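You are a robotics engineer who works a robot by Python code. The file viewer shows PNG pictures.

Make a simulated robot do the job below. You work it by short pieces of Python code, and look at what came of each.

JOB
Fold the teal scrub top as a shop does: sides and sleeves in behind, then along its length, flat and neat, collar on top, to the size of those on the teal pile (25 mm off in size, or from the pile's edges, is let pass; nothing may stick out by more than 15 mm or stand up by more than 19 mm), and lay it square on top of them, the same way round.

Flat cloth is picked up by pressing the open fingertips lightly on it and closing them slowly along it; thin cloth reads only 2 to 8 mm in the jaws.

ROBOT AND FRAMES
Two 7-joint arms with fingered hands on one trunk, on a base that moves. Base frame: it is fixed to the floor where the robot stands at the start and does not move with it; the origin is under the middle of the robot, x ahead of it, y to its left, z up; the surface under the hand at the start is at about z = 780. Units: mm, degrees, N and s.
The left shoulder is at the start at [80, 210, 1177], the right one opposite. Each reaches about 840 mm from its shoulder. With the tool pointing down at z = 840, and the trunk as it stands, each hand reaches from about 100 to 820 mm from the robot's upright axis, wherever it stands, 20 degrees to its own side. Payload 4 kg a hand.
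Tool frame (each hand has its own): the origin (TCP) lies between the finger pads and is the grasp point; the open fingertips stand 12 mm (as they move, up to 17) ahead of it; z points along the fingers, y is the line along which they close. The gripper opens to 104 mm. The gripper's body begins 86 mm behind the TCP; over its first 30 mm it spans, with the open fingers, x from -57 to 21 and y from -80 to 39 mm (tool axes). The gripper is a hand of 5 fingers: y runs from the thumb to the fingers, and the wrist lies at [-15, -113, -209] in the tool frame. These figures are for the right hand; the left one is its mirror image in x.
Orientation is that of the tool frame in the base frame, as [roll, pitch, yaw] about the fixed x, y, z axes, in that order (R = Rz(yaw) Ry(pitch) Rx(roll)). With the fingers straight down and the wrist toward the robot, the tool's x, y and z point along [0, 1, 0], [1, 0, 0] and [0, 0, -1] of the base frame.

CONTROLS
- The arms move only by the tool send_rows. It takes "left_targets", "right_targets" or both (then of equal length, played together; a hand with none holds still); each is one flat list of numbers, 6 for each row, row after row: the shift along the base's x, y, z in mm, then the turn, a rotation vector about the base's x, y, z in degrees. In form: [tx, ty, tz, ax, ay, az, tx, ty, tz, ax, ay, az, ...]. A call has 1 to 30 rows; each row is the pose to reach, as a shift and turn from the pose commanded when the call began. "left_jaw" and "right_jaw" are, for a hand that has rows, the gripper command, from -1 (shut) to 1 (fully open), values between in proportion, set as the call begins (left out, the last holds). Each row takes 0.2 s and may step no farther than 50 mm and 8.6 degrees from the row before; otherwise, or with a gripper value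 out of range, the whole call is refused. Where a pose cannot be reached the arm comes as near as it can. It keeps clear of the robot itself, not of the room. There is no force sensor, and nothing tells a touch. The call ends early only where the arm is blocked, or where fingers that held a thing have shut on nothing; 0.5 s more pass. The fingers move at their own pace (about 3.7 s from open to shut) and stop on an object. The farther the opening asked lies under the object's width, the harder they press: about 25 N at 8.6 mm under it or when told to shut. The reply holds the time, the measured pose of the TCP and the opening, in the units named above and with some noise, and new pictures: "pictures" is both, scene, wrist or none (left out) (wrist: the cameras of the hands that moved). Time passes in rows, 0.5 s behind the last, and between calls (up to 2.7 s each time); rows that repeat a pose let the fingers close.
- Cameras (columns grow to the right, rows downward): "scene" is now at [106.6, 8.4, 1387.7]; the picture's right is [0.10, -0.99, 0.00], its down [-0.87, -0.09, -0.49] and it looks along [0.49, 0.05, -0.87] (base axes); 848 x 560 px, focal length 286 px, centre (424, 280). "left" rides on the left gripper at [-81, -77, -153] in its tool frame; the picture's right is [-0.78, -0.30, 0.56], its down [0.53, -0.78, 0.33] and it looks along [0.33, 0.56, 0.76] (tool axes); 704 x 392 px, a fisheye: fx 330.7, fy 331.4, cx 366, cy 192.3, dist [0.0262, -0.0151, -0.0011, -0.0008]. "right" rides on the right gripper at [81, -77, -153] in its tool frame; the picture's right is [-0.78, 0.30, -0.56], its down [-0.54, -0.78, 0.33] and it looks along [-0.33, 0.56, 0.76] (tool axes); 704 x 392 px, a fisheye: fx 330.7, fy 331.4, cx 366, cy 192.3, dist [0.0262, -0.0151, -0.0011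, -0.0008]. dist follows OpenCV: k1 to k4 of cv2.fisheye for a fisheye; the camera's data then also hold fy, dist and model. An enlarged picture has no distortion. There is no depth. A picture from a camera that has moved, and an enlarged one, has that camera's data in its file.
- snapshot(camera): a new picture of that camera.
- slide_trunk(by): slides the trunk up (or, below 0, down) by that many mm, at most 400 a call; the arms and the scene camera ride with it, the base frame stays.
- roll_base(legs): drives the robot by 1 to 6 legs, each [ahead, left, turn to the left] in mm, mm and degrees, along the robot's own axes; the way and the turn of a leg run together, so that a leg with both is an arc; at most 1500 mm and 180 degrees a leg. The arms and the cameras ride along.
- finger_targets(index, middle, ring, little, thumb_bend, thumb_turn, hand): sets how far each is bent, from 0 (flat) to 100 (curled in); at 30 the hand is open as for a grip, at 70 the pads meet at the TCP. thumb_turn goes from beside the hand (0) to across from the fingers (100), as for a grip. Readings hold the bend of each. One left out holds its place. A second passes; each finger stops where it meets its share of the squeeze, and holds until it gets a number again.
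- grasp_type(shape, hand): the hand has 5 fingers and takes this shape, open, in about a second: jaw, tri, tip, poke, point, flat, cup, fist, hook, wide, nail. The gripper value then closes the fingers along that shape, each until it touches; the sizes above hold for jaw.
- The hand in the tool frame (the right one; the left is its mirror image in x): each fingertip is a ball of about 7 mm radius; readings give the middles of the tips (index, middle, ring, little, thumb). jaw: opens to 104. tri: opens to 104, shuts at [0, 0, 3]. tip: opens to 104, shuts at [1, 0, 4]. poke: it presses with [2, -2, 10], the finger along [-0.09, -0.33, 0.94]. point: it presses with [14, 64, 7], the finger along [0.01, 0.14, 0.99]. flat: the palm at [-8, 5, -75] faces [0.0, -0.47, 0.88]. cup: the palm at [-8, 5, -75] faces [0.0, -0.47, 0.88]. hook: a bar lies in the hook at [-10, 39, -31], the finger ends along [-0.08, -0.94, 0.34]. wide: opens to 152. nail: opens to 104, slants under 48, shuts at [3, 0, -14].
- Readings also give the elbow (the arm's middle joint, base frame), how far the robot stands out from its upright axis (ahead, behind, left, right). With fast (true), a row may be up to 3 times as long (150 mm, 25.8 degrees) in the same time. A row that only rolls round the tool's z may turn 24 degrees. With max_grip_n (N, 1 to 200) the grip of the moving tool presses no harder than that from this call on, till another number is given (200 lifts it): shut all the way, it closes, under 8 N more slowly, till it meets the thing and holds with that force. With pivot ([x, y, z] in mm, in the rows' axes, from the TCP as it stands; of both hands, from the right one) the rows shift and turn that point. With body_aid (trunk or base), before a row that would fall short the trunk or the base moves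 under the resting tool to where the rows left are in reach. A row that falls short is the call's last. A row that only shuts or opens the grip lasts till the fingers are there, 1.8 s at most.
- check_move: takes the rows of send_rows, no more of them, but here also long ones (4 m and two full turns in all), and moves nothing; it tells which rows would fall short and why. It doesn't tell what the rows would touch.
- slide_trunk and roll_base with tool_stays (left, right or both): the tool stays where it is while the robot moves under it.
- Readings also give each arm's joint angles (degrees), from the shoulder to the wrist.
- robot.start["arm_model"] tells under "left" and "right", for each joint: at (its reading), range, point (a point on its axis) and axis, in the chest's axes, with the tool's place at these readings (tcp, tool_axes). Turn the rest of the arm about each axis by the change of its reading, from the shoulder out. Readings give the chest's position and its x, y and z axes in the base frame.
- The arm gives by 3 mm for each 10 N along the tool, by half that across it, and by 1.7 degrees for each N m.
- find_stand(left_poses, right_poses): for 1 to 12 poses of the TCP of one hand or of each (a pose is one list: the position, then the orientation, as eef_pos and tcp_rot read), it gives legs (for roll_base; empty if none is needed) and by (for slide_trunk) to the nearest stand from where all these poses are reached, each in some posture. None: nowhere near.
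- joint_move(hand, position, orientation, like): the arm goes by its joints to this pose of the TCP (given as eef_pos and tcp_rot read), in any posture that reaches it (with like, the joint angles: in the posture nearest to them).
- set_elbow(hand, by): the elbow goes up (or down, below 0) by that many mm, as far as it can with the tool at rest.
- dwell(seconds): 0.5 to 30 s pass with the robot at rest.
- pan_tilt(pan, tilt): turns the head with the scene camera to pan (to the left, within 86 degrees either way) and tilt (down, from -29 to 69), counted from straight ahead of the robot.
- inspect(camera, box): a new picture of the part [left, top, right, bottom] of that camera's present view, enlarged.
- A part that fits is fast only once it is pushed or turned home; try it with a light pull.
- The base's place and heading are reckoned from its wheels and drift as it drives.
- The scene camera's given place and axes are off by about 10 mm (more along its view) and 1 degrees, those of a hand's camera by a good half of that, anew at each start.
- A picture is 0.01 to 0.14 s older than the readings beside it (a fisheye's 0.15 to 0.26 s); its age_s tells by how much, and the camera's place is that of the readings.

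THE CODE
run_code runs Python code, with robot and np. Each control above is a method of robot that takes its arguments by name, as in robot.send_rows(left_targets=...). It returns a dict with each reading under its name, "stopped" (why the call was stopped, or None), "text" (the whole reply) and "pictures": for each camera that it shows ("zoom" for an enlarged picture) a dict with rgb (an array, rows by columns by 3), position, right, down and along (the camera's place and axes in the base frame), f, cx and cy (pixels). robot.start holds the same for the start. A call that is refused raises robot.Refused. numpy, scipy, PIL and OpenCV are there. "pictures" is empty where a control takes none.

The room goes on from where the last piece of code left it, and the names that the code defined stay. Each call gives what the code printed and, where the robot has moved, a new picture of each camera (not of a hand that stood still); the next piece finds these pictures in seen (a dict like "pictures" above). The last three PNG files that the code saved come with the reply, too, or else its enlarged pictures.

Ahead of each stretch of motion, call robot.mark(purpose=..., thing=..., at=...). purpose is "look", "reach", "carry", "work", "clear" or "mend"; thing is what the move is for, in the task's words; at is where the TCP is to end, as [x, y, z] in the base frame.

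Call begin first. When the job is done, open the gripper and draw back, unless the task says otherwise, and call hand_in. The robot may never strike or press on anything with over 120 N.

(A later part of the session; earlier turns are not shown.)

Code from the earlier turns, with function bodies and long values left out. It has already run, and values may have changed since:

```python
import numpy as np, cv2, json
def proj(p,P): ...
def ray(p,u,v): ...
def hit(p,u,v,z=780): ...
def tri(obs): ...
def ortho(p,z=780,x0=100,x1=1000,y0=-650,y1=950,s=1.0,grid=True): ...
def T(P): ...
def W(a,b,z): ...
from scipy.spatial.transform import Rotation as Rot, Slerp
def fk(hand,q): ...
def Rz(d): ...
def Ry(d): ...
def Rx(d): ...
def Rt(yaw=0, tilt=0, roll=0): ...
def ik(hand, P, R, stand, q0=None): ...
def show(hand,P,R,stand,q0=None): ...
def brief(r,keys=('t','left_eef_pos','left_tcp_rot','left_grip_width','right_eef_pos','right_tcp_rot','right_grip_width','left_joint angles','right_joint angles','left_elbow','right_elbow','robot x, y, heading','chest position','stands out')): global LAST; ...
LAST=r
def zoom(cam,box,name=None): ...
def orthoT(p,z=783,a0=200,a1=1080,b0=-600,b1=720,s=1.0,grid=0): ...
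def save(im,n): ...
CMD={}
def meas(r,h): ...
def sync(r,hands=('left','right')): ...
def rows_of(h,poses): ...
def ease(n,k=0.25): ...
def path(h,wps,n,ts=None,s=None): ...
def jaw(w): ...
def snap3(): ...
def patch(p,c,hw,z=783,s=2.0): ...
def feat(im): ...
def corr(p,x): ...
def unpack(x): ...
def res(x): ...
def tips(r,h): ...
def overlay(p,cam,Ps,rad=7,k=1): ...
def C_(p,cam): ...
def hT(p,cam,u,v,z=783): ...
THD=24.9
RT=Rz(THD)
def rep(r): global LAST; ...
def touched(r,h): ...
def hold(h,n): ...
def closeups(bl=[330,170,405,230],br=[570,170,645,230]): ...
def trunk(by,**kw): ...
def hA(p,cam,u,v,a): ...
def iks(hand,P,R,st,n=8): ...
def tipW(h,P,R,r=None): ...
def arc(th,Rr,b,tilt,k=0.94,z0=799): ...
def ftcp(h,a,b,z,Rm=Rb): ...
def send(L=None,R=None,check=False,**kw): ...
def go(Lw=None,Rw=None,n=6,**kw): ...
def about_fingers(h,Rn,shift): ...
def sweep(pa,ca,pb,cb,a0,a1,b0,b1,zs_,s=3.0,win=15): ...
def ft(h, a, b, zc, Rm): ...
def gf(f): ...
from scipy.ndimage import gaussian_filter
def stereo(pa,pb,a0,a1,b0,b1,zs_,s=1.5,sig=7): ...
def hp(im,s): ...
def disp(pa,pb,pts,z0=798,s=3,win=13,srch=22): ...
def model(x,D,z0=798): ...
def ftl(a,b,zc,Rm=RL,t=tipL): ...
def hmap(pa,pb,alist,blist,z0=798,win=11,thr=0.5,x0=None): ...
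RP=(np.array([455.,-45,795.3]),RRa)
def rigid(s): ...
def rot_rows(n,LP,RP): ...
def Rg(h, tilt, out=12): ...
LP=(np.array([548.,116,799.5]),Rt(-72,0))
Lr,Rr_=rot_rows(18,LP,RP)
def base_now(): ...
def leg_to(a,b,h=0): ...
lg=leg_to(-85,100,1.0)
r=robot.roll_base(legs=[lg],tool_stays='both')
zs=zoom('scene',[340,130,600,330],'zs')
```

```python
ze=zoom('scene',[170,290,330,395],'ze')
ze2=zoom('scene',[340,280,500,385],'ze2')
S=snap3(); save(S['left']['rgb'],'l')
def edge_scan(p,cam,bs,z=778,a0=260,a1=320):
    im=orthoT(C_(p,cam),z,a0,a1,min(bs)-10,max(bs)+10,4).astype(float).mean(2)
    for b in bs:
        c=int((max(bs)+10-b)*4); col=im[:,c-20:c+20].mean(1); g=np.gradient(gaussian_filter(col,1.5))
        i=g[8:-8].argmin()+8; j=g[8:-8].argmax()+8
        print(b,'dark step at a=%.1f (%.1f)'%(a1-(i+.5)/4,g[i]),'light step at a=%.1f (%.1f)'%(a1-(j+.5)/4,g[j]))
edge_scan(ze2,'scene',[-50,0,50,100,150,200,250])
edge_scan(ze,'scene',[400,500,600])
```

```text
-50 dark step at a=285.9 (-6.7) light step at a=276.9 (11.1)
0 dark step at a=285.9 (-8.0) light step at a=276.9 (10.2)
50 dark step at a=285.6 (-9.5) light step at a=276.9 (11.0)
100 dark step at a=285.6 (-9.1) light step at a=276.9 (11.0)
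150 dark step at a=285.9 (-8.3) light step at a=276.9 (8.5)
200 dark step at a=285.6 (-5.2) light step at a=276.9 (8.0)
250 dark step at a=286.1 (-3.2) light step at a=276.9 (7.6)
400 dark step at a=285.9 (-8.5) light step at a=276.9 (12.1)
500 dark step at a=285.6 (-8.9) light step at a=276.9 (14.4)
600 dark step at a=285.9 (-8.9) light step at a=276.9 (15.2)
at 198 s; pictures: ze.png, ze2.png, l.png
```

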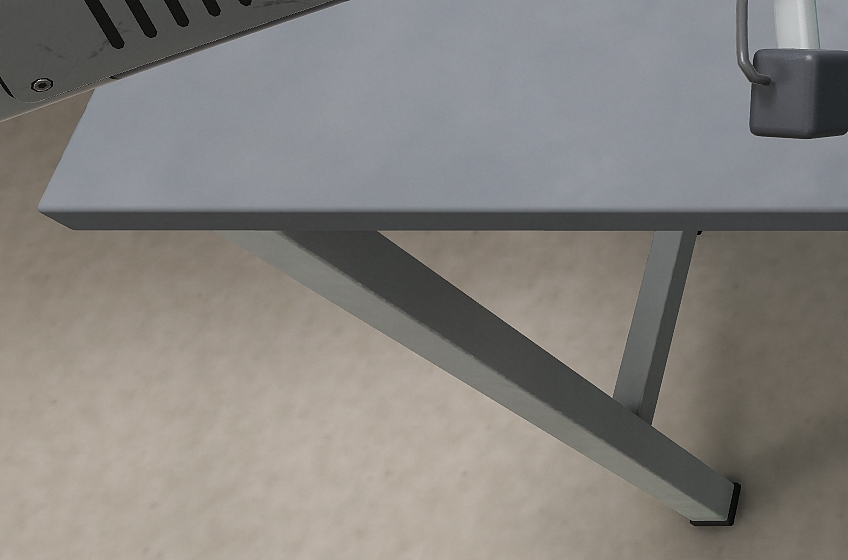

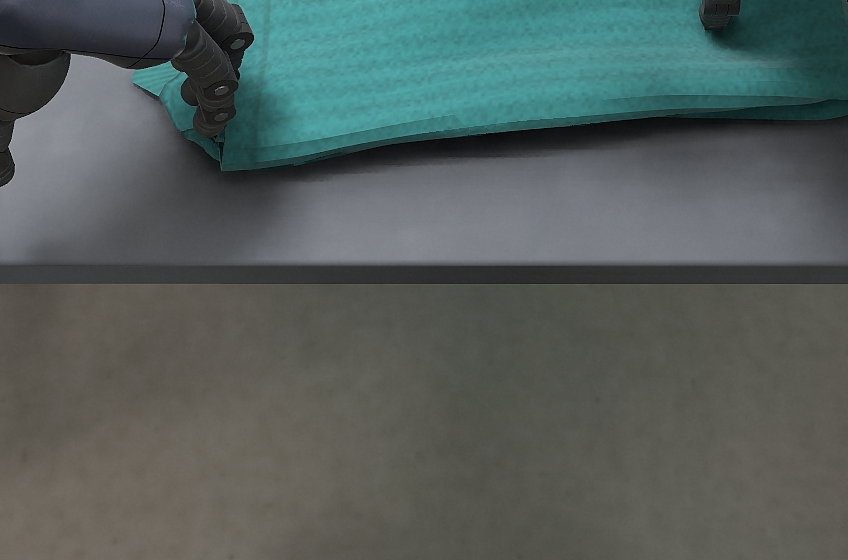

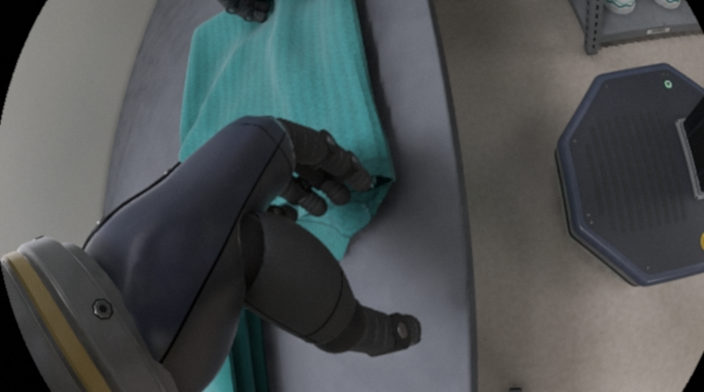

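```python
EDGE=286.
G0=np.array([483.,60,0]); M0=np.array([472.,211,0])
TH=86.; Mf=np.array([EDGE-46,100,0]); Gf=Mf-Rz(TH)@(M0-G0); print(Gf)
LP=(np.array([540.,116,799.5]),Rt(-72,0)); RP=(np.array([CMD['right'][0][0],CMD['right'][0][1],795.4]),CMD['right'][1])
Lr,Rr_=rot_rows(18,LP,RP)
Lw=[(np.array([390,212,850]),Rt(-68,-7)),(LP[0]+[-6,4,32],Rt(-72,0)),LP]
L0=path('left',Lw,12); R0_=path('right',[RP],12)
c=send(L0+Lr,R0_+Rr_,check=True)
if 'every row' in c['text']:
    robot.mark(purpose='reach',thing='teal scrub top: press on it to turn it',at=W(*LP[0]).round(0).tolist())
    r=send(L0,R0_,left_jaw=jaw(56),right_jaw=jaw(70))
    zs=zoom('scene',[340,130,600,330],'zs')
```

```text
[391.3994928  100.43997702   0.        ]
every row is in reach
t 201.0 stopped: None chest z 1207.6 base [-83.2 103.6] 0.9
  left [539.9 115.1 801.3] dev [-0.1 -0.9  1.8] [-0.3  0.1  0. ] w 55.0 q [6, 66, -80, 31, 103, -53, -63] el [ 260.  366. 1084.] bend [49.0, 49.0, 48.0, 48.0, 49.0, 100.0]
  right [452.8 -44.7 797.4] dev [-0.3 -0.3  2. ] [ 0.1 -0.   0.1] w 53.4 q [42, 57, -100, 88, 23, -67, 72] el [ 174. -287. 1047.] bend [50.0, 49.0, 54.0, 55.0, 49.0, 100.0]
at 201 s; pictures: scene, right, left, zs.png
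```

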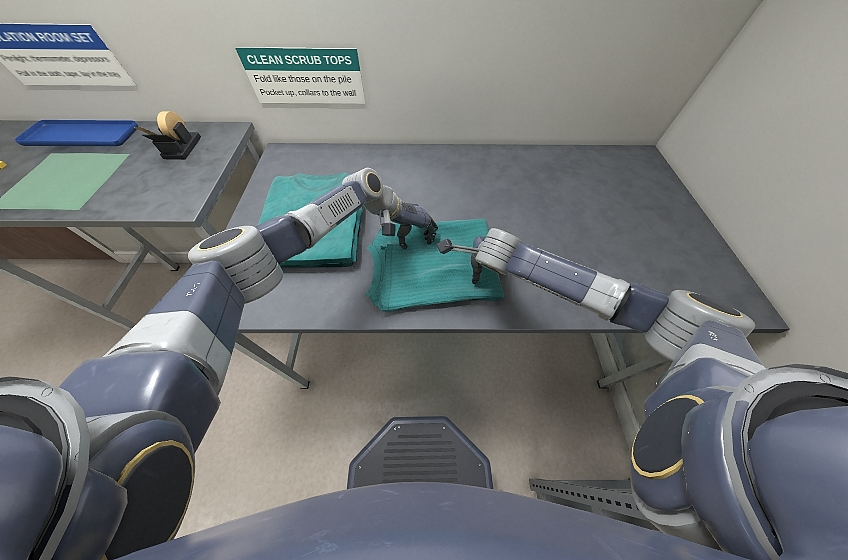

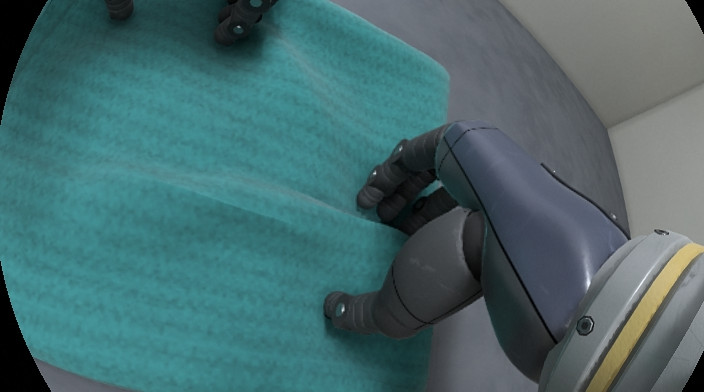

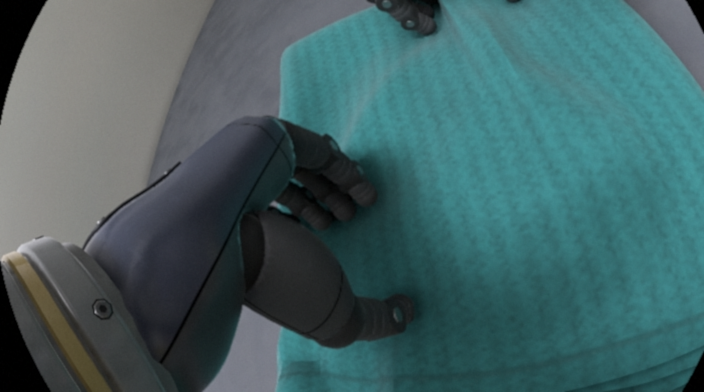

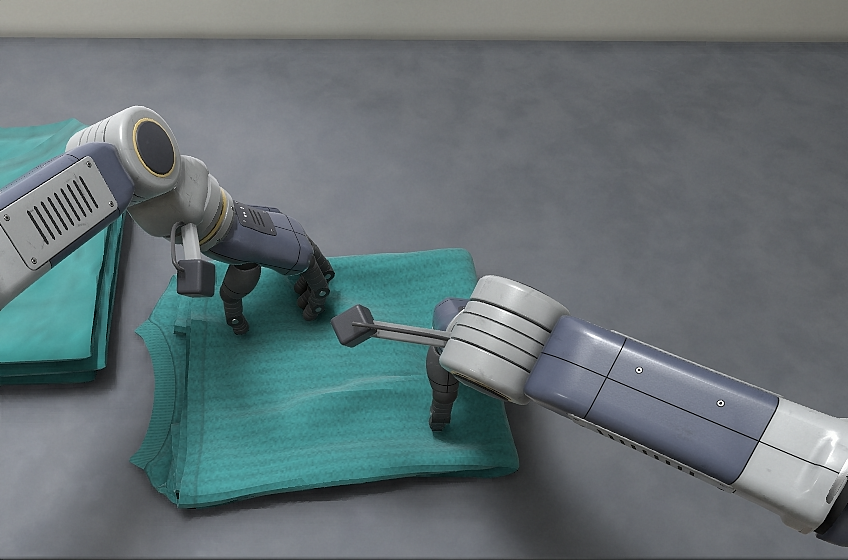

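```python
Mf=np.array([EDGE-44,100,0]); Gf=Mf-Rz(TH)@(M0-G0)
LP2=(LP[0]+[0,0,0.4],LP[1]); RP2=(RP[0]+[0,0,0.4],RP[1])
Lr,Rr_=rot_rows(24,LP2,RP2)
print(np.max([np.degrees(Rot.from_matrix(Lr[i+1][1]@Lr[i][1].T).magnitude()) for i in range(len(Lr)-1)]))
c=send(Lr,Rr_,check=True)
if 'every row' in c['text']:
    robot.mark(purpose='work',thing='teal scrub top: turn it and slide its collar end over the table edge',at=W(*Lr[-1][0]).round(0).tolist())
    r=send(Lr,Rr_,right_jaw=jaw(80))
    zs=zoom('scene',[320,170,520,380],'zs')
    save(orthoT(C_(zs,'scene'),798,170,640,-120,340,1.8,50),'o')
```

```text
5.91411047403098
every row is in reach
t 206.4 stopped: None chest z 1208.3 base [-83.2 103.6] 0.9
  left [343.6 160.4 801.6] dev [ 2.  -0.8  1.7] [ 0.1 -0.5 -0. ] w 55.8 q [28, 52, -107, 101, 12, -88, 97] el [ 192.  445. 1027.] bend [49.0, 49.0, 48.0, 48.0, 48.0, 100.0]
  right [496.3  62.8 797.5] dev [ 0.8 -0.6  1.7] [-0.2  0.1  0. ] w 74.5 q [21, 65, -88, 50, 99, -53, -57] el [ 246. -216. 1080.] bend [41.0, 42.0, 46.0, 47.0, 42.0, 99.0]
at 206 s; pictures: scene, right, left, zs.png, o.png
```

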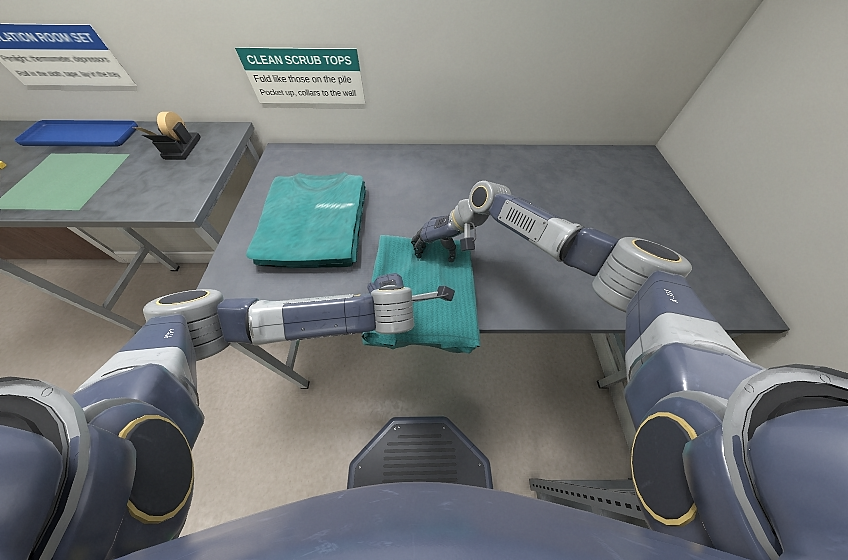

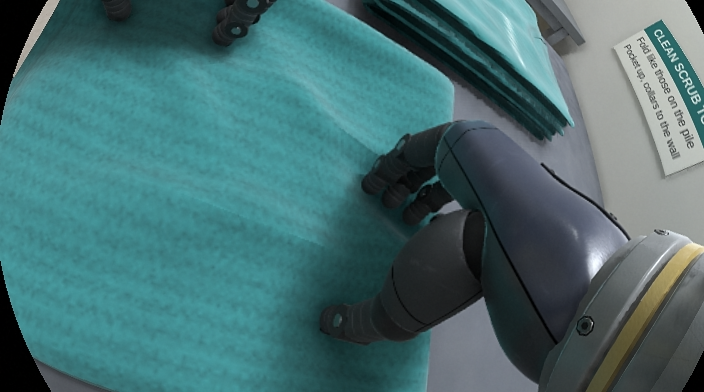

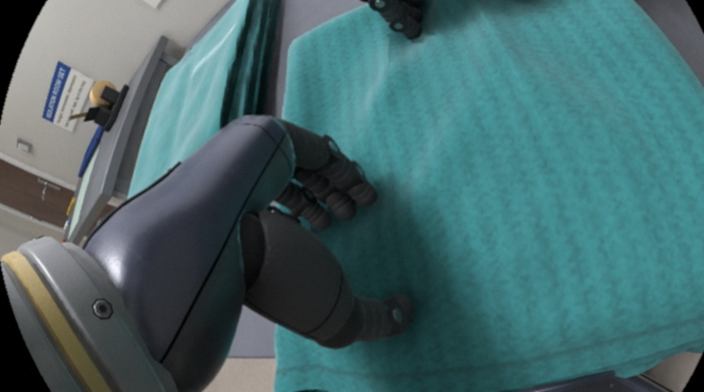

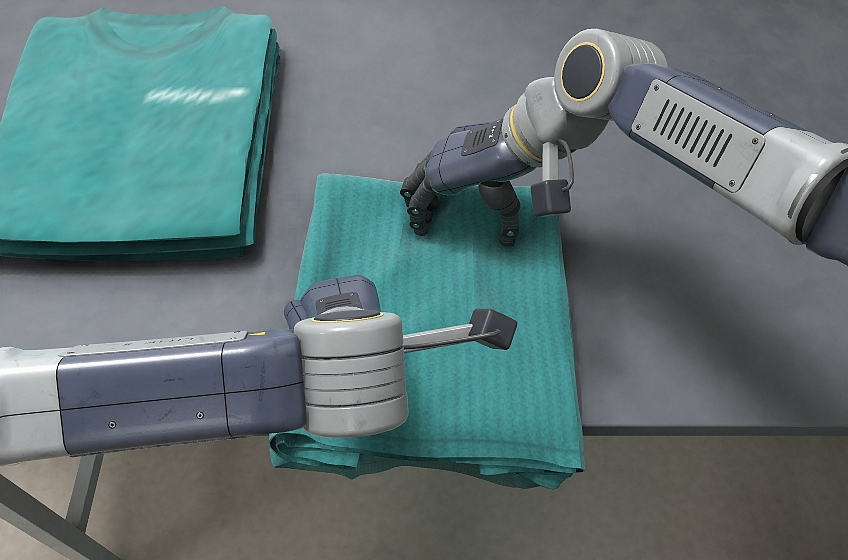

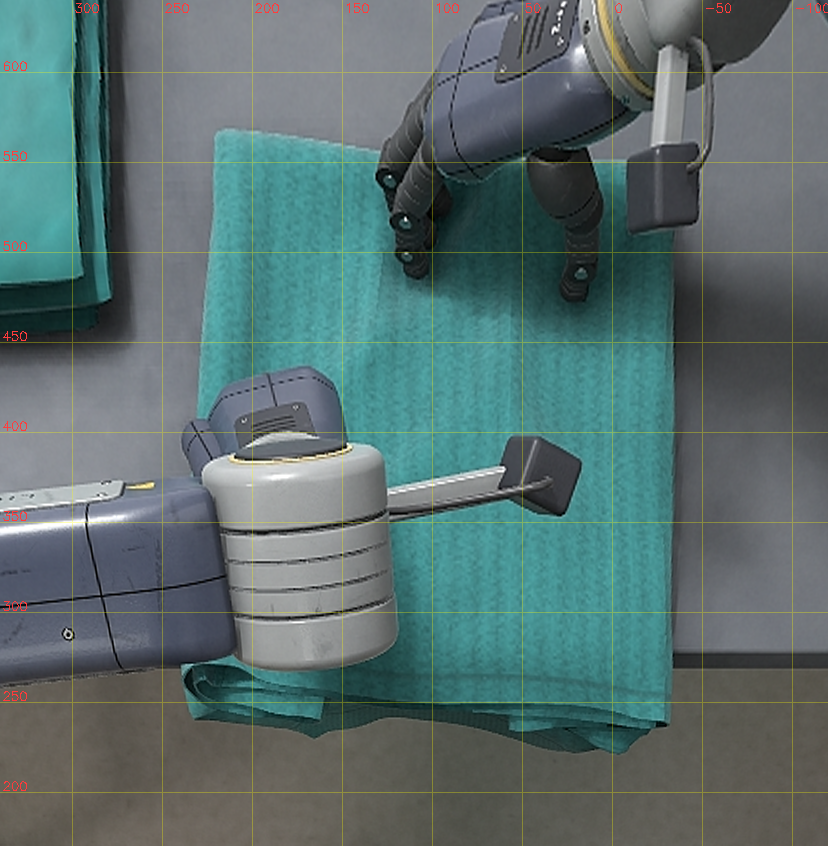

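```python
ze=zoom('scene',[355,300,490,385],'ze')
zl=zoom('left',[220,250,704,392],'zl')
zr=zoom('right',[0,0,240,392],'zr')
print(LAST['right_fingertips'])
```

```text
[[5.5, 43.7, 3.8], [-11.7, 43.8, 4.6], [-28.0, 38.3, -0.2], [-42.6, 37.3, -10.9], [-0.1, -44.3, 2.4]]
at 210 s; pictures: ze.png, zl.png, zr.png
```

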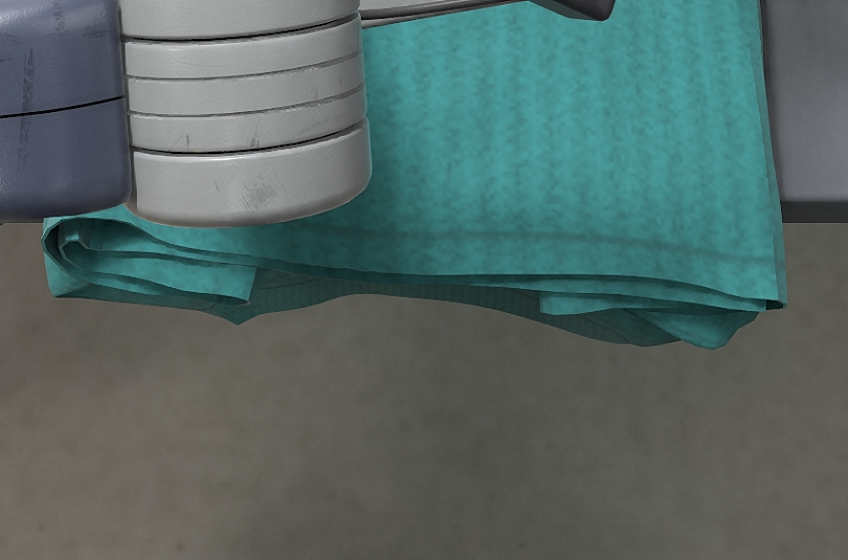

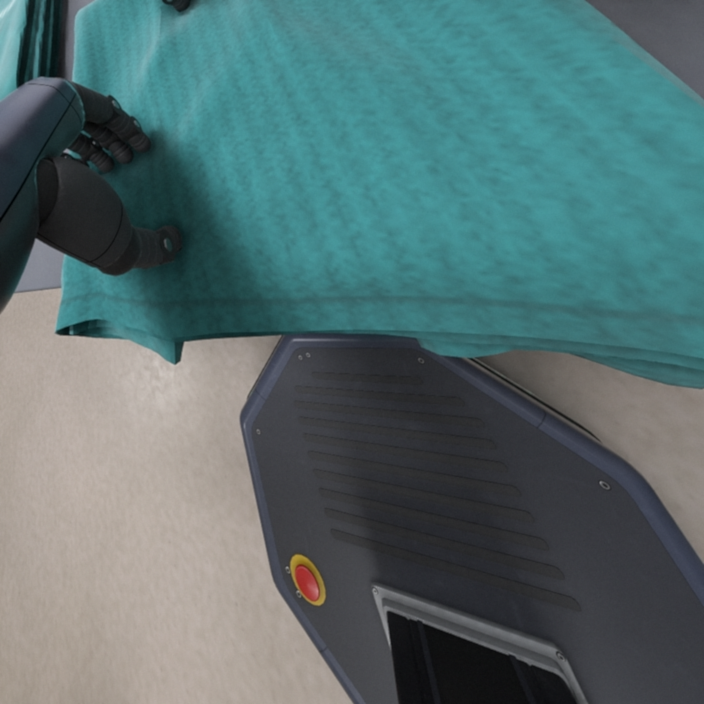

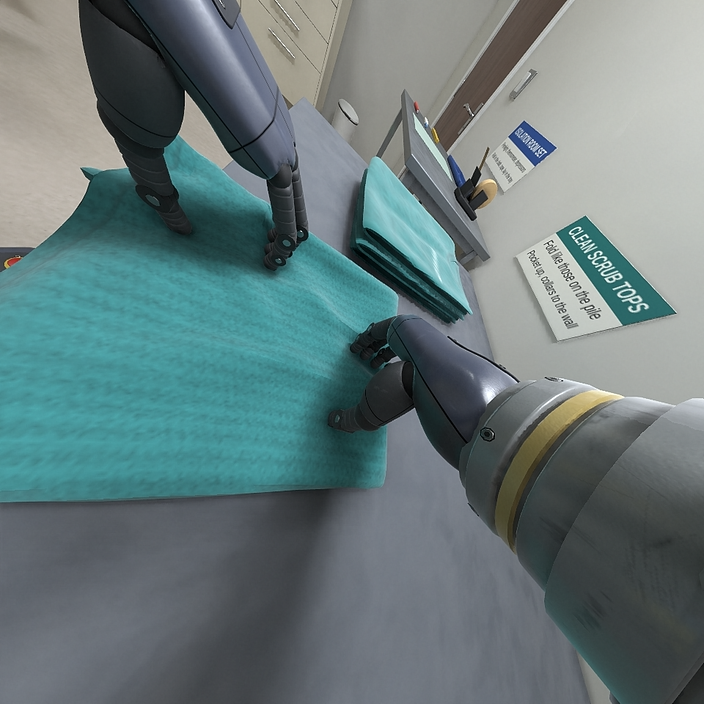

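```python
def triT(obs):
    X,res=tri(obs); return (RT.T@X).round(1),res
pe=C_(ze,'scene'); pl=C_(zl,'left')
print('left hem corner',triT([(pe,42,240),(pl,56,331)]))
print('left flap lower inner',triT([(pe,249,302),(pl,176,363)]))
print('left flap upper inner',triT([(pe,255,268),(pl,183,343)]))
print('right flap inner',triT([(pe,543,313),(pl,421,346)]))
for nm,(u,v) in dict(topL=(90,216),topL2=(200,246),topM=(420,275),topR=(700,287),cornerR=(785,305),shR=(712,348),shL=(55,296),tipL=(238,324)).items():
    print(nm,[hT(ze,'scene',u,v,z_)[:2].tolist() for z_ in (765,780,795,810)])
for nm,(u,v) in dict(cornerL=(56,331),topL=(100,321),topL2=(183,338),topM=(350,334),edge=(30,290)).items():
    print(nm,[hT(zl,'left',u,v,z_)[:2].tolist() for z_ in (765,778,795,810)])
hmap(pe,pl,range(380,245,-12),range(170,-20,-15))
```

```text
left hem corner (array([260.8, 238.3, 805.1]), array([1.5, 1.5]))
left flap lower inner (array([243.2, 163.4, 785.2]), array([0.2, 0.2]))
left flap upper inner (array([253.9, 159.4, 786.1]), array([2.7, 2.7]))
right flap inner (array([247.4,  53.5, 760.5]), array([0., 0.]))
topL [[284.7, 228.7], [278.7, 225.9], [272.6, 223.0], [266.6, 220.1]]
topL2 [[272.5, 185.2], [266.7, 183.3], [260.9, 181.4], [255.2, 179.5]]
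topM [[260.8, 100.4], [255.3, 100.4], [249.8, 100.5], [244.3, 100.5]]
topR [[256.0, -6.5], [250.6, -4.0], [245.2, -1.5], [239.8, 0.9]]
cornerR [[248.9, -38.2], [243.7, -35.0], [238.5, -31.8], [233.2, -28.6]]
shR [[232.3, -9.0], [227.5, -6.5], [222.6, -4.0], [217.8, -1.4]]
shL [[252.5, 238.8], [247.2, 235.7], [241.9, 232.6], [236.6, 229.5]]
tipL [[241.6, 168.9], [236.6, 167.4], [231.5, 165.9], [226.4, 164.3]]
cornerL [[254.9, 287.5], [257.1, 272.0], [260.1, 251.8], [262.7, 233.9]]
topL [[261.0, 237.3], [262.8, 225.4], [265.2, 209.9], [267.3, 196.2]]
topL2 [[250.6, 167.7], [253.2, 160.8], [256.5, 151.8], [259.4, 143.8]]
topM [[252.6, 78.0], [255.0, 77.5], [258.2, 76.8], [260.9, 76.3]]
edge [[288.1, 327.6], [288.0, 309.2], [287.8, 285.2], [287.7, 264.1]]
offset [ 0.1 -0.8 -0.5] 84 cams [  19.  102. 1425.] [286.  71. 947.]
       170  155  140  125  110   95   80   65   50   35   20    5  -10
 380     .    .    .    .    .    .    .    .    .    .    .    .    .
 368     .    .    .    .    .    .    .    .    .    .    .    .    .
 356     .    .    .    .    .    .    .    .    .    .    .    .    .
 344     .    .    .    .    .    .    .  799  803    .    .  802  804
 332     .    .    .    .  797  797  797  798  802  803  802  802  804
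 320     .    .    .    .  797  797  798  798  799  801  802  802  802
 308     .    .    .    .  795  796  796  797  799  801  801  801    .
 296     .    .    .    .    .  795  795  796  798  799  800  802    .
 284     .    .    .    .  792  792  794  795  795  797  798    .    .
 272     .  793    .    .  786  786  785    .    .    .  792    .    .
 260     .    .    .    .    .    .    .  780    .    .    .    .    .
 248     .    .    .    .    .    .  781    .    .    .    .    .    .
at 210 s; pictures: none, as the robot has not moved
```

```python
Q=np.array([240.,-15,0]); R3=Rz(3.0); sh=np.array([-2.,0,0])
LP3=(Q+R3@(CMD['left'][0]-Q)+sh,R3@CMD['left'][1]); RP3=(Q+R3@(CMD['right'][0]-Q)+sh,R3@CMD['right'][1])
print(LP3[0],RP3[0])
robot.mark(purpose='work',thing='teal scrub top: square its collar end to the table edge',at=W(*LP3[0]).round(0).tolist())
r=go([LP3],[RP3],n=4)
ze=zoom('scene',[355,300,490,385],'ze')
zl=zoom('left',[220,250,704,392],'zl')
bL,bR=212,-8
Lw=[(CMD['left'][0]+[-3,2,30],CMD['left'][1]),(np.array([290,195,862]),Rg('left',12,6)),(np.array([225,bL,818]),Rg('left',45)),(np.array([222,bL,782]),Rg('left',72)),(np.array([240,bL,780]),Rg('left',80))]
Rw=[(CMD['right'][0]+[-3,-2,32],CMD['right'][1]),(np.array([330,5,872]),Rz(20)@Rg('right',8,6)),(np.array([225,bR,818]),Rg('right',45)),(np.array([222,bR,782]),Rg('right',72)),(np.array([240,bR,780]),Rg('right',80))]
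L=path('left',Lw,28,ts=[0,.08,.45,.72,.92,1]); R=path('right',Rw,28,ts=[0,.06,.48,.74,.92,1])
def maxrot(L): return round(max(np.degrees(Rot.from_matrix(L[i+1][1]@L[i][1].T).magnitude()) for i in range(len(L)-1)),1)
print(maxrot(L),maxrot(R))
c=send(L+[(np.array([272,bL,788]),Rg('left',80))],R+[(np.array([272,bR,788]),Rg('right',80))],check=True); print(c['text'])
```

```text
[330.15091878 166.27873307 799.9       ] [489.01923467  76.6151453  795.8       ]
t 211.2 stopped: None chest z 1208.3 base [-83.2 103.6] 0.9
  left [331.3 165.3 802. ] dev [ 1.1 -1.   2.1] [-0.1 -0.2 -0.1] w 56.2 q [28, 50, -107, 103, 10, -92, 100] el [ 186.  446. 1021.] bend [48.0, 48.0, 48.0, 48.0, 48.0, 100.0]
  right [490.1  75.5 797.5] dev [ 1.1 -1.2  1.7] [-0.2 -0.2 -0. ] w 74.5 q [19, 64, -87, 50, 99, -54, -59] el [ 248. -209. 1079.] bend [41.0, 42.0, 46.0, 47.0, 42.0, 99.0]
5.9 6.9
every row is in reach
every row is in reach
left fingertips at the last pose, as now bent (base frame): [[168.0, 305.0, 822.0], [164.0, 321.0, 822.0], [156.0, 337.0, 821.0], [142.0, 348.0, 823.0], [155.0, 305.0, 753.0]]
right fingertips at the last pose, as now bent (base frame): [[257.0, 118.0, 831.0], [267.0, 104.0, 830.0], [273.0, 88.0, 825.0], [272.0, 70.0, 825.0], [246.0, 106.0, 744.0]]
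at 212 s; pictures: scene, right, left, ze.png, zl.png
```

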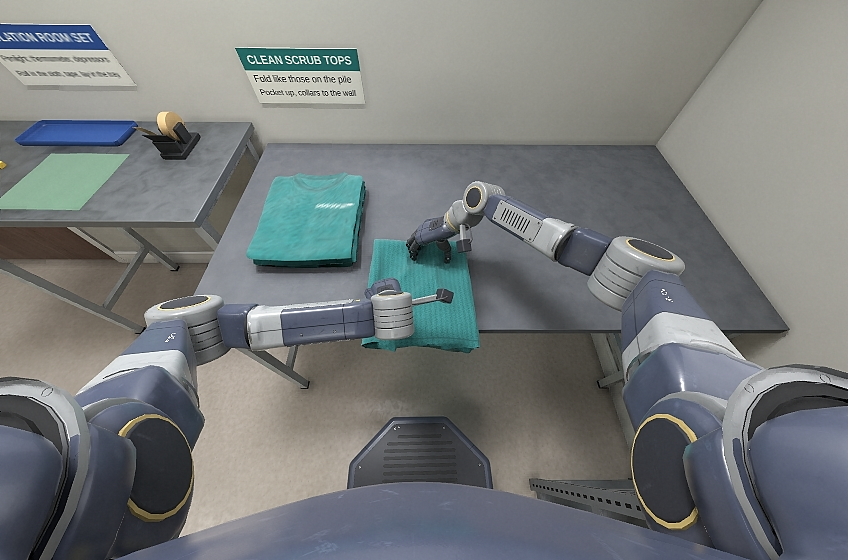

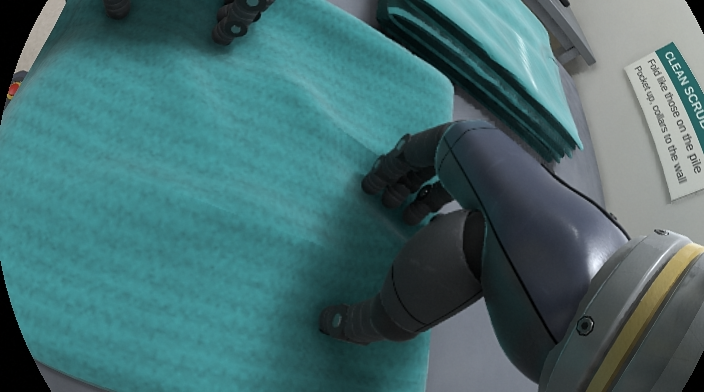

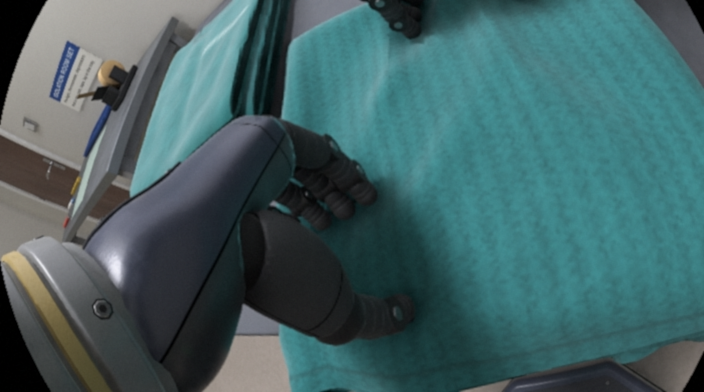

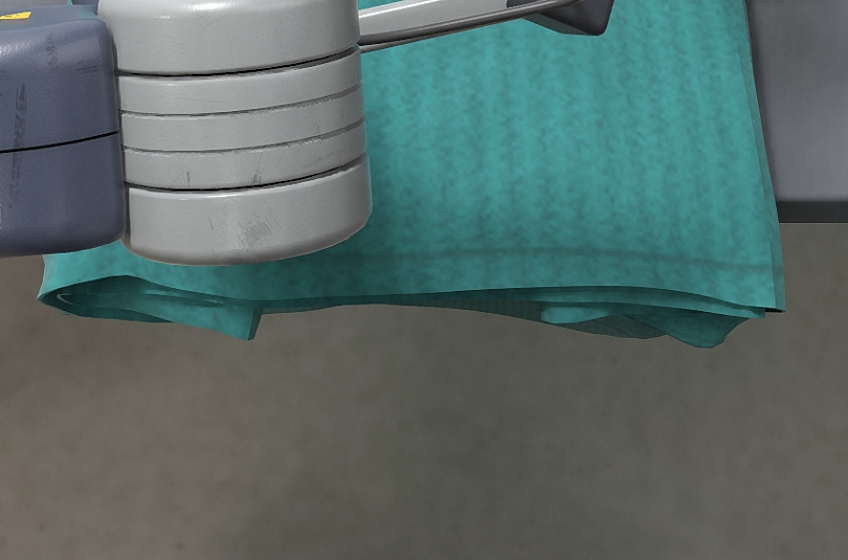

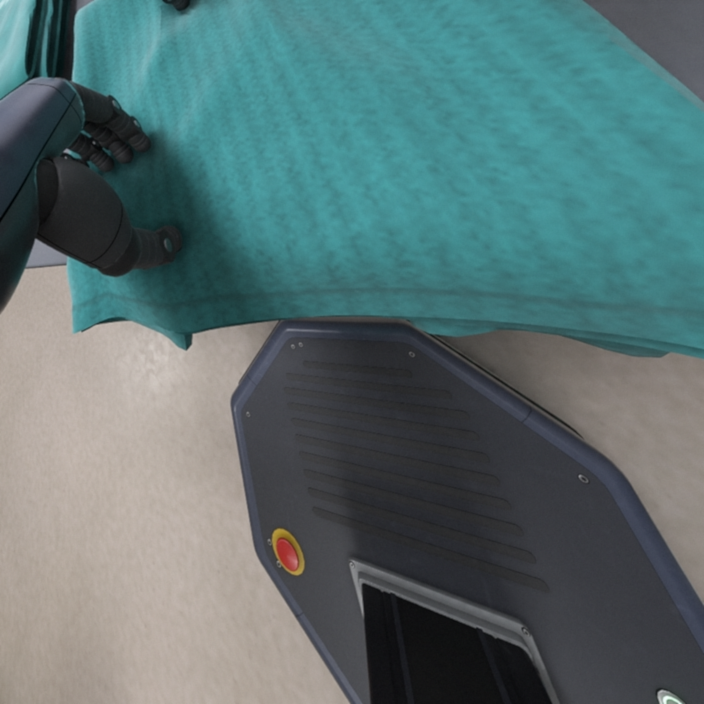

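```python
Lw=[(CMD['left'][0]+[-3,2,28],CMD['left'][1]),(np.array([290,195,860]),Rg('left',12,6)),(np.array([225,bL,818]),Rg('left',45)),(np.array([218,bL,780]),Rg('left',72)),(np.array([228,bL,774]),Rg('left',80))]
L=path('left',Lw,19,ts=[0,.08,.35,.66,.92,1]); print(maxrot(L))
c=send(L,None,check=True)
if 'every row' in c['text']:
    robot.mark(purpose='reach',thing='teal scrub top: left shoulder corner with the hem',at=W(272,bL,788).round(0).tolist())
    r=send(L,None,left_jaw=1)
    ze=zoom('scene',[335,290,500,400],'ze')
    zl=zoom('left',[250,60,620,392],'zl')
```

```text
6.9
every row is in reach
t 220.4 stopped: None chest z 1207.5 base [-83.2 103.6] 0.9
  left [228.1 211.6 774.4] dev [ 0.1 -0.4  0.4] [ 0.2 -0.   0.3] w 101.0 q [2, -26, -11, 56, -5, 87, 0] el [-157.  311.  946.] bend [32.0, 30.0, 30.0, 33.0, 30.0, 97.0]
  right [489.7  75.8 797.4] dev [ 0.7 -0.9  1.6] [-0.2 -0.1 -0. ] w 74.5 q [19, 65, -87, 50, 99, -54, -59] el [ 248. -208. 1078.] bend [41.0, 42.0, 46.0, 47.0, 42.0, 99.0]
at 220 s; pictures: scene, left, ze.png, zl.png
```

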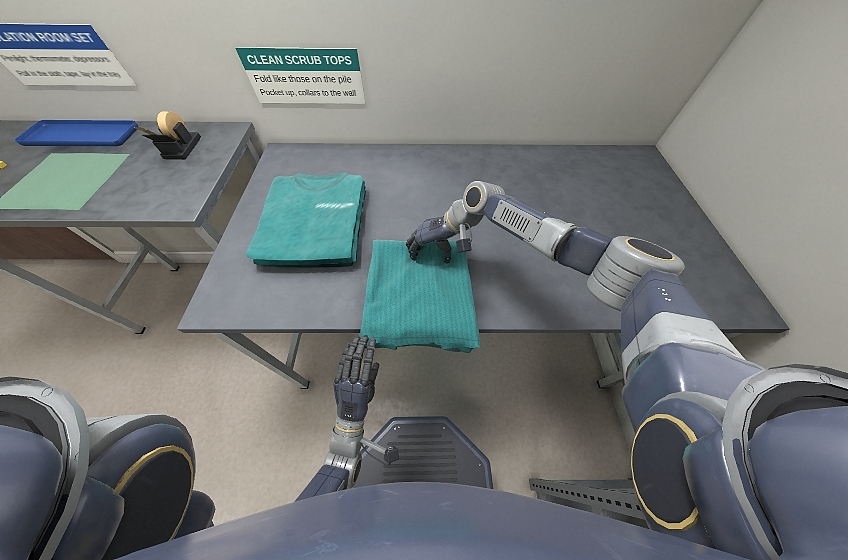

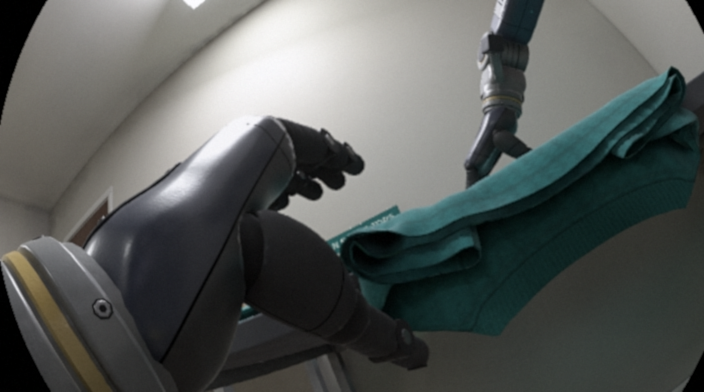

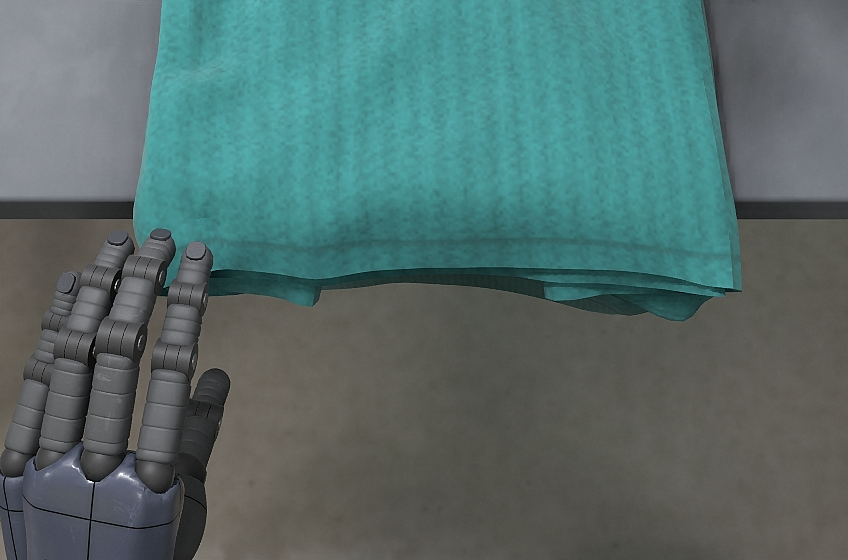

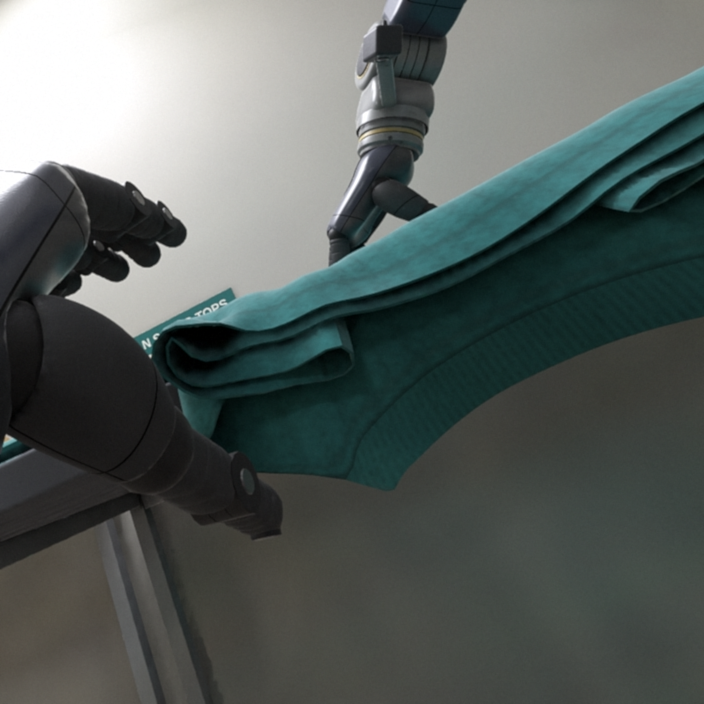

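```python
def onA(p,cam,u,v,a):
    pc=C_(p,cam); o=RT.T@np.array(pc['position']); d=RT.T@ray(pc,u,v); return (o+d*(a-o[0])/d[0]).round(1)
print(RT.T@np.array(C_(zl,'left')['position']))
for nm,(u,v) in dict(tip=(391,491),neck=(347,477),sh1=(280,473),sh2=(255,471),hemL=(165,335),hemlow=(230,397),flap=(352,370),tabletop=(20,452),tablebot=(20,530),tablebot2=(100,490),apron=(20,560)).items():
    print(nm,[onA(zl,'left',u,v,a)[1:].tolist() for a in (250,260,270,280,287)])
zl2=zoom('left',[215,230,440,392],'zl2')
zl3=zoom('left',[560,50,704,240],'zl3')
im=zl2['rgb'].astype(float); save(np.clip(255*(im/255)**0.55,0,255).astype(np.uint8),'zl2')
im=zl3['rgb'].astype(float); save(np.clip(255*(im/255)**0.55,0,255).astype(np.uint8),'zl3')
```

```text
[ 58.90161292 170.07112374 727.07030749]
tip [[171.6, 699.2], [171.7, 697.8], [171.7, 696.3], [171.8, 694.9], [171.9, 693.9]]
neck [[183.3, 708.5], [184.0, 707.6], [184.7, 706.6], [185.4, 705.6], [185.9, 705.0]]
sh1 [[205.7, 718.5], [207.5, 718.0], [209.4, 717.6], [211.3, 717.1], [212.6, 716.8]]
sh2 [[214.5, 722.6], [216.8, 722.4], [219.1, 722.1], [221.5, 721.9], [223.1, 721.7]]
hemL [[228.7, 789.2], [231.7, 792.4], [234.8, 795.7], [237.9, 798.9], [240.0, 801.2]]
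hemlow [[212.1, 752.1], [214.3, 753.4], [216.5, 754.7], [218.7, 756.0], [220.2, 757.0]]
flap [[163.0, 741.7], [162.7, 742.5], [162.3, 743.3], [161.9, 744.0], [161.7, 744.6]]
tabletop [[316.2, 770.3], [323.9, 772.5], [331.5, 774.8], [339.2, 777.1], [344.5, 778.6]]
tablebot [[324.8, 738.6], [332.9, 739.3], [341.0, 739.9], [349.1, 740.5], [354.8, 740.9]]
tablebot2 [[281.4, 740.0], [287.2, 740.7], [293.0, 741.4], [298.8, 742.0], [302.9, 742.5]]
apron [[327.9, 727.4], [336.2, 727.4], [344.4, 727.4], [352.7, 727.4], [358.5, 727.4]]
at 220 s; pictures: zl2.png, zl3.png
```

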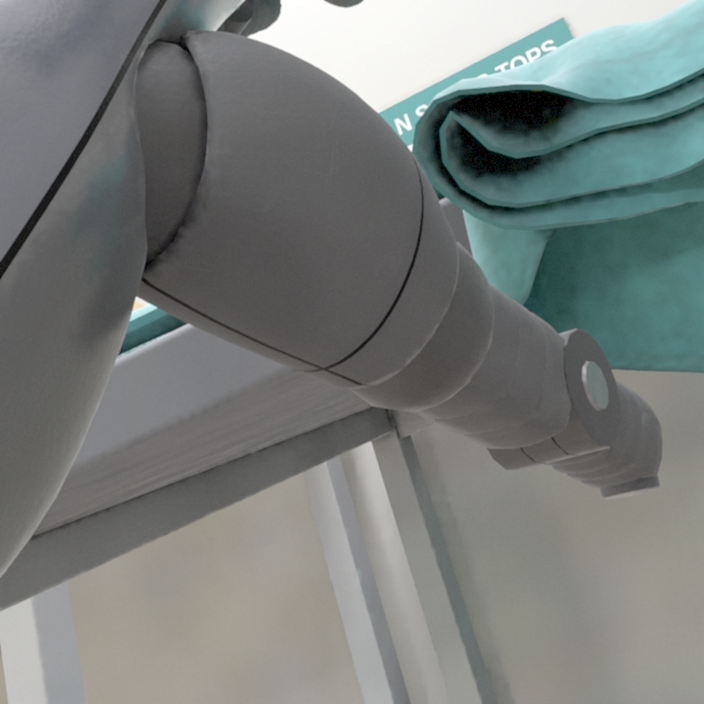

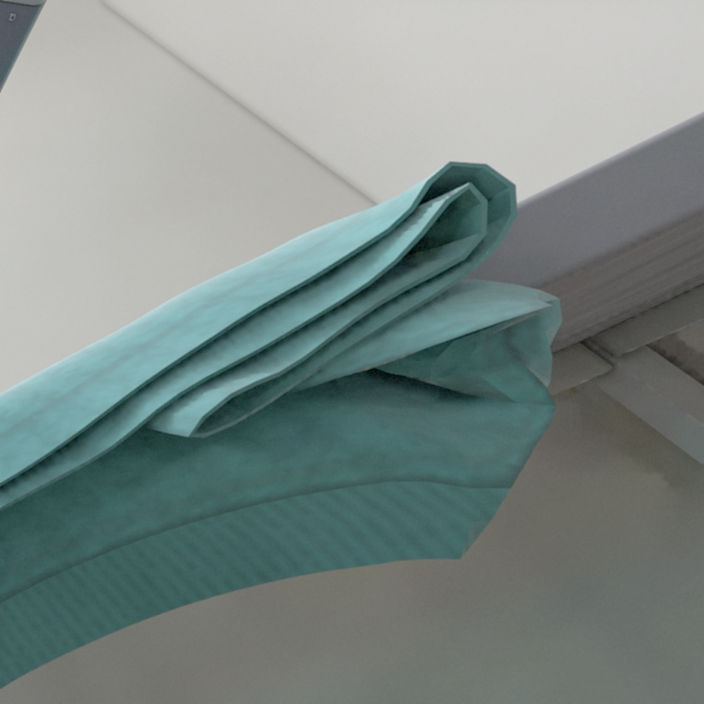

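```python
Pm,Rm=meas(LAST,'left')
def onTool(p,cam,u,v,x=0):
    pc=C_(p,cam); o=Rm.T@(RT.T@np.array(pc['position'])-Pm); d=Rm.T@(RT.T@ray(pc,u,v)); return (o+d*(x-o[0])/d[0]).round(1)
print('upper',[onTool(zl2,'left',u,v)[1:].tolist() for u,v in ((660,440),(640,395),(600,345),(560,330),(497,290),(460,245),(415,160),(330,85))])
print('lower',[onTool(zl2,'left',u,v)[1:].tolist() for u,v in ((655,488),(605,495),(505,467),(420,415),(330,372),(150,280))])
pe=C_(ze,'scene'); p3=C_(zl3,'left')
for nm,o in dict(sleeve_corner=[(pe,712,299),(p3,557,300)],shoulder=[(pe,683,319),(p3,555,402)],hemR=[(pe,741,291),(p3,515,185)],flapR=[(pe,548,300),(p3,191,436)]).items(): print(nm,triT(o))
for nm,(u,v) in dict(sleeve=(557,300),sh=(555,402),neck=(510,487),tip=(462,557),hemtop=(450,162),top=(690,122),bot=(700,210)).items():
    print(nm,[onA(zl3,'left',u,v,a)[1:].tolist() for a in (235,250,265,280,287)])
for st in [(-83,103.6,0.9,1000),(-83,103.6,0.9,930),(-83,103.6,0.9,870)]:
    for tl,P in ((120,(262,212,755)),(135,(250,212,742))):
        iks('left',np.array(P),Rg('left',tl),st,n=1)
    iks('right',*CMD['right'],st,n=2)
```

```text
upper [[-63.7, 19.4], [-55.7, 18.4], [-46.4, 9.5], [-43.9, -3.9], [-37.6, -20.6], [-30.4, -27.5], [-15.8, -33.3], [-5.8, -50.9]]
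lower [[-70.7, 10.0], [-69.6, -8.2], [-63.2, -33.3], [-55.6, -49.1], [-49.9, -64.0], [-40.1, -88.0]]
sleeve_corner (array([249.8, -27.3, 743.9]), array([0.1, 0.1]))
shoulder (array([249.2, -13.5, 723.5]), array([3.6, 3.6]))
hemR (array([243.7, -36.2, 771.6]), array([0.4, 0.4]))
flapR (array([247.1,  52.4, 750.9]), array([0.4, 0.4]))
sleeve [[-11.8, 742.6], [-27.2, 743.9], [-42.7, 745.2], [-58.2, 746.5], [-65.4, 747.1]]
sh [[4.9, 724.1], [-9.2, 723.8], [-23.3, 723.6], [-37.4, 723.3], [-43.9, 723.2]]
neck [[23.1, 712.7], [10.6, 711.5], [-1.9, 710.2], [-14.4, 709.0], [-20.2, 708.5]]
tip [[39.3, 704.2], [28.2, 702.3], [17.0, 700.3], [5.9, 698.4], [0.7, 697.5]]
hemtop [[-23.5, 781.6], [-39.9, 786.3], [-56.4, 790.9], [-72.9, 795.6], [-80.6, 797.7]]
top [[-57.1, 764.8], [-76.5, 768.1], [-95.8, 771.3], [-115.2, 774.5], [-124.2, 776.0]]
bot [[-42.4, 747.0], [-60.5, 748.7], [-78.6, 750.4], [-96.7, 752.1], [-105.1, 752.9]]
left [262 212 755] (-83, 103.6, 0.9, 1000) 2 [(np.float64(13.0), [2, -15, -11, 69, -9, 102, -3], [-107.0, 313.0, 716.0]), (np.float64(2.0), [69, -27, -36, 69, 140, -113, -159], [-73.0, 176.0, 741.0])]
left [250 212 742] (-83, 103.6, 0.9, 1000) 0 []
right [489.01923467  76.6151453  795.8       ] (-83, 103.6, 0.9, 1000) 4 [(np.float64(39.0), [23, 85, -81, 63, 104, -69, -42], [267.0, -236.0, 973.0]), (np.float64(29.0), [16, 70, -51, 63, 77, -86, -42], [262.0, -193.0, 887.0])]
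left [262 212 755] (-83, 103.6, 0.9, 930) 2 [(np.float64(25.0), [1, -21, -10, 87, -10, 90, -1], [-135.0, 313.0, 658.0]), (np.float64(2.0), [82, -42, -34, 87, 129, -113, -143], [-45.0, 103.0, 719.0])]
left [250 212 742] (-83, 103.6, 0.9, 930) 2 [(np.float64(7.0), [2, -11, -11, 73, -11, 108, -5], [-84.0, 315.0, 639.0]), (np.float64(2.0), [56, -19, -43, 73, 154, -113, -170], [-80.0, 231.0, 650.0])]
right [489.01923467  76.6151453  795.8       ] (-83, 103.6, 0.9, 930) 4 [(np.float64(31.0), [22, 93, -77, 61, 108, -76, -40], [270.0, -231.0, 940.0]), (np.float64(23.0), [14, 78, -47, 61, 79, -92, -39], [277.0, -186.0, 855.0])]
left [262 212 755] (-83, 103.6, 0.9, 870) 2 [(np.float64(35.0), [1, -24, -10, 101, -11, 80, 0], [-149.0, 313.0, 604.0]), (np.float64(3.0), [89, -53, -34, 101, 123, -112, -134], [-21.0, 66.0, 702.0])]
left [250 212 742] (-83, 103.6, 0.9, 870) 2 [(np.float64(17.0), [2, -14, -11, 88, -11, 98, -3], [-102.0, 314.0, 585.0]), (np.float64(2.0), [79, -35, -46, 88, 140, -113, -150], [-55.0, 135.0, 633.0])]
right [489.01923467  76.6151453  795.8       ] (-83, 103.6, 0.9, 870) 4 [(np.float64(25.0), [20, 99, -74, 56, 111, -81, -39], [272.0, -221.0, 913.0]), (np.float64(18.0), [12, 85, -43, 56, 80, -97, -37], [287.0, -175.0, 832.0])]
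at 220 s; pictures: none, as the robot has not moved
```

```python
iks('left',*CMD['left'],(-83,103.6,0.9,930),n=1)
robot.mark(purpose='reach',thing='teal scrub top: left shoulder corner with the hem, from below',at=W(272,bL,780).round(0).tolist())
cl,cr=CMD['left'],CMD['right']
r=trunk(-280,tool_stays='both')
print(r['text'][:300])
```

```text
left [228. 212. 774.] (-83, 103.6, 0.9, 930) 2 [(np.float64(9.0), [-7, -57, -11, 126, -4, 48, -4], [-269.0, 345.0, 782.0]), (np.float64(2.0), [30, -64, -13, 126, 136, -61, -147], [-249.0, 174.0, 816.0])]
t 224.9 stopped: None chest z 930.0 base [-83.2 103.6] 0.9
  left [228.5 211.7 775.1] dev [ 0.5 -0.3  1.1] [0.1 0.2 0.3] w 101.0 q [-3, -58, -12, 126, -8, 48, -1] el [-273.  329.  787.] bend [32.0, 30.0, 30.0, 33.0, 30.0, 97.0]
  right [489.8  76.1 797.9] dev [ 0.7 -0.5  2.1] [-0.1 -0.1 -0. ] w 74.5 q [22, 94, -77, 61, 109, -76, -40] el [ 269. -232.  944.] bend [41.0, 42.0, 46.0, 47.0, 42.0, 99.0]
t: 224.9
left_eef_pos: [118.1, 288.2, 775.1]
left_tcp_rot: [100.0, 2.0, 103.4]
left_grip_width: 101.0
left_shape: jaw
left_bend: [32.0, 30.0, 30.0, 33.0, 30.0, 97.0]
left_fingertips: [[-5.9, 57.9, 2.0], [11.6, 59.2, 3.7], [28.0, 60.0, 0.0], [43.1, 54.8, -18.1], [1.1, -60.0, 2.9]]
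left_joint angles:
at 225 s; pictures: scene
```

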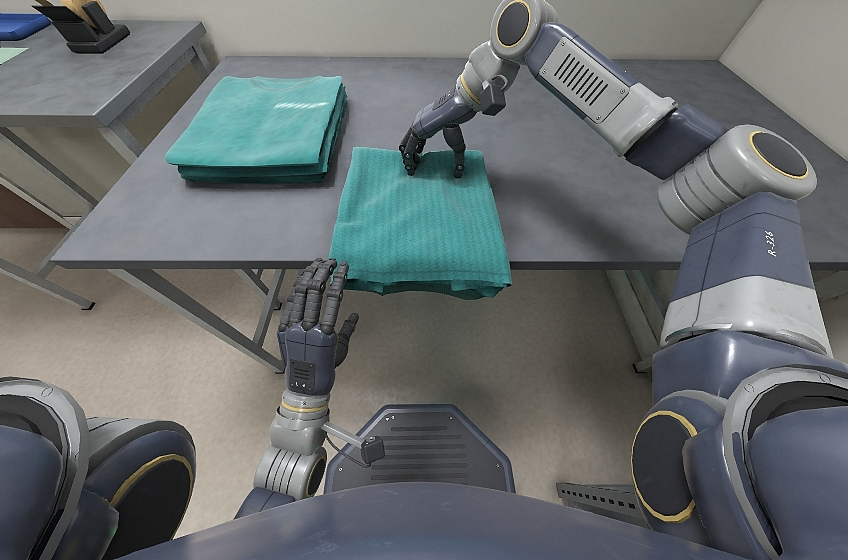

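```python
ze=zoom('scene',[315,245,525,320],'ze')
im=ze['rgb'].astype(float); save(np.clip(255*(im/255)**0.6,0,255).astype(np.uint8),'ze')
zp=zoom('scene',[150,60,360,195],'zp')
zl=zoom('left',[300,60,704,392],'zl')
im=zl['rgb'].astype(float); save(np.clip(255*(im/255)**0.6,0,255).astype(np.uint8),'zl')
edge_scan(ze,'scene',[-50,-60,255],a0=255,a1=320)
```

```text
-50 dark step at a=285.1 (-6.0) light step at a=269.9 (11.2)
-60 dark step at a=285.1 (-4.9) light step at a=269.9 (5.6)
255 dark step at a=280.9 (-4.0) light step at a=282.1 (7.1)
at 225 s; pictures: ze.png, zp.png, zl.png
```

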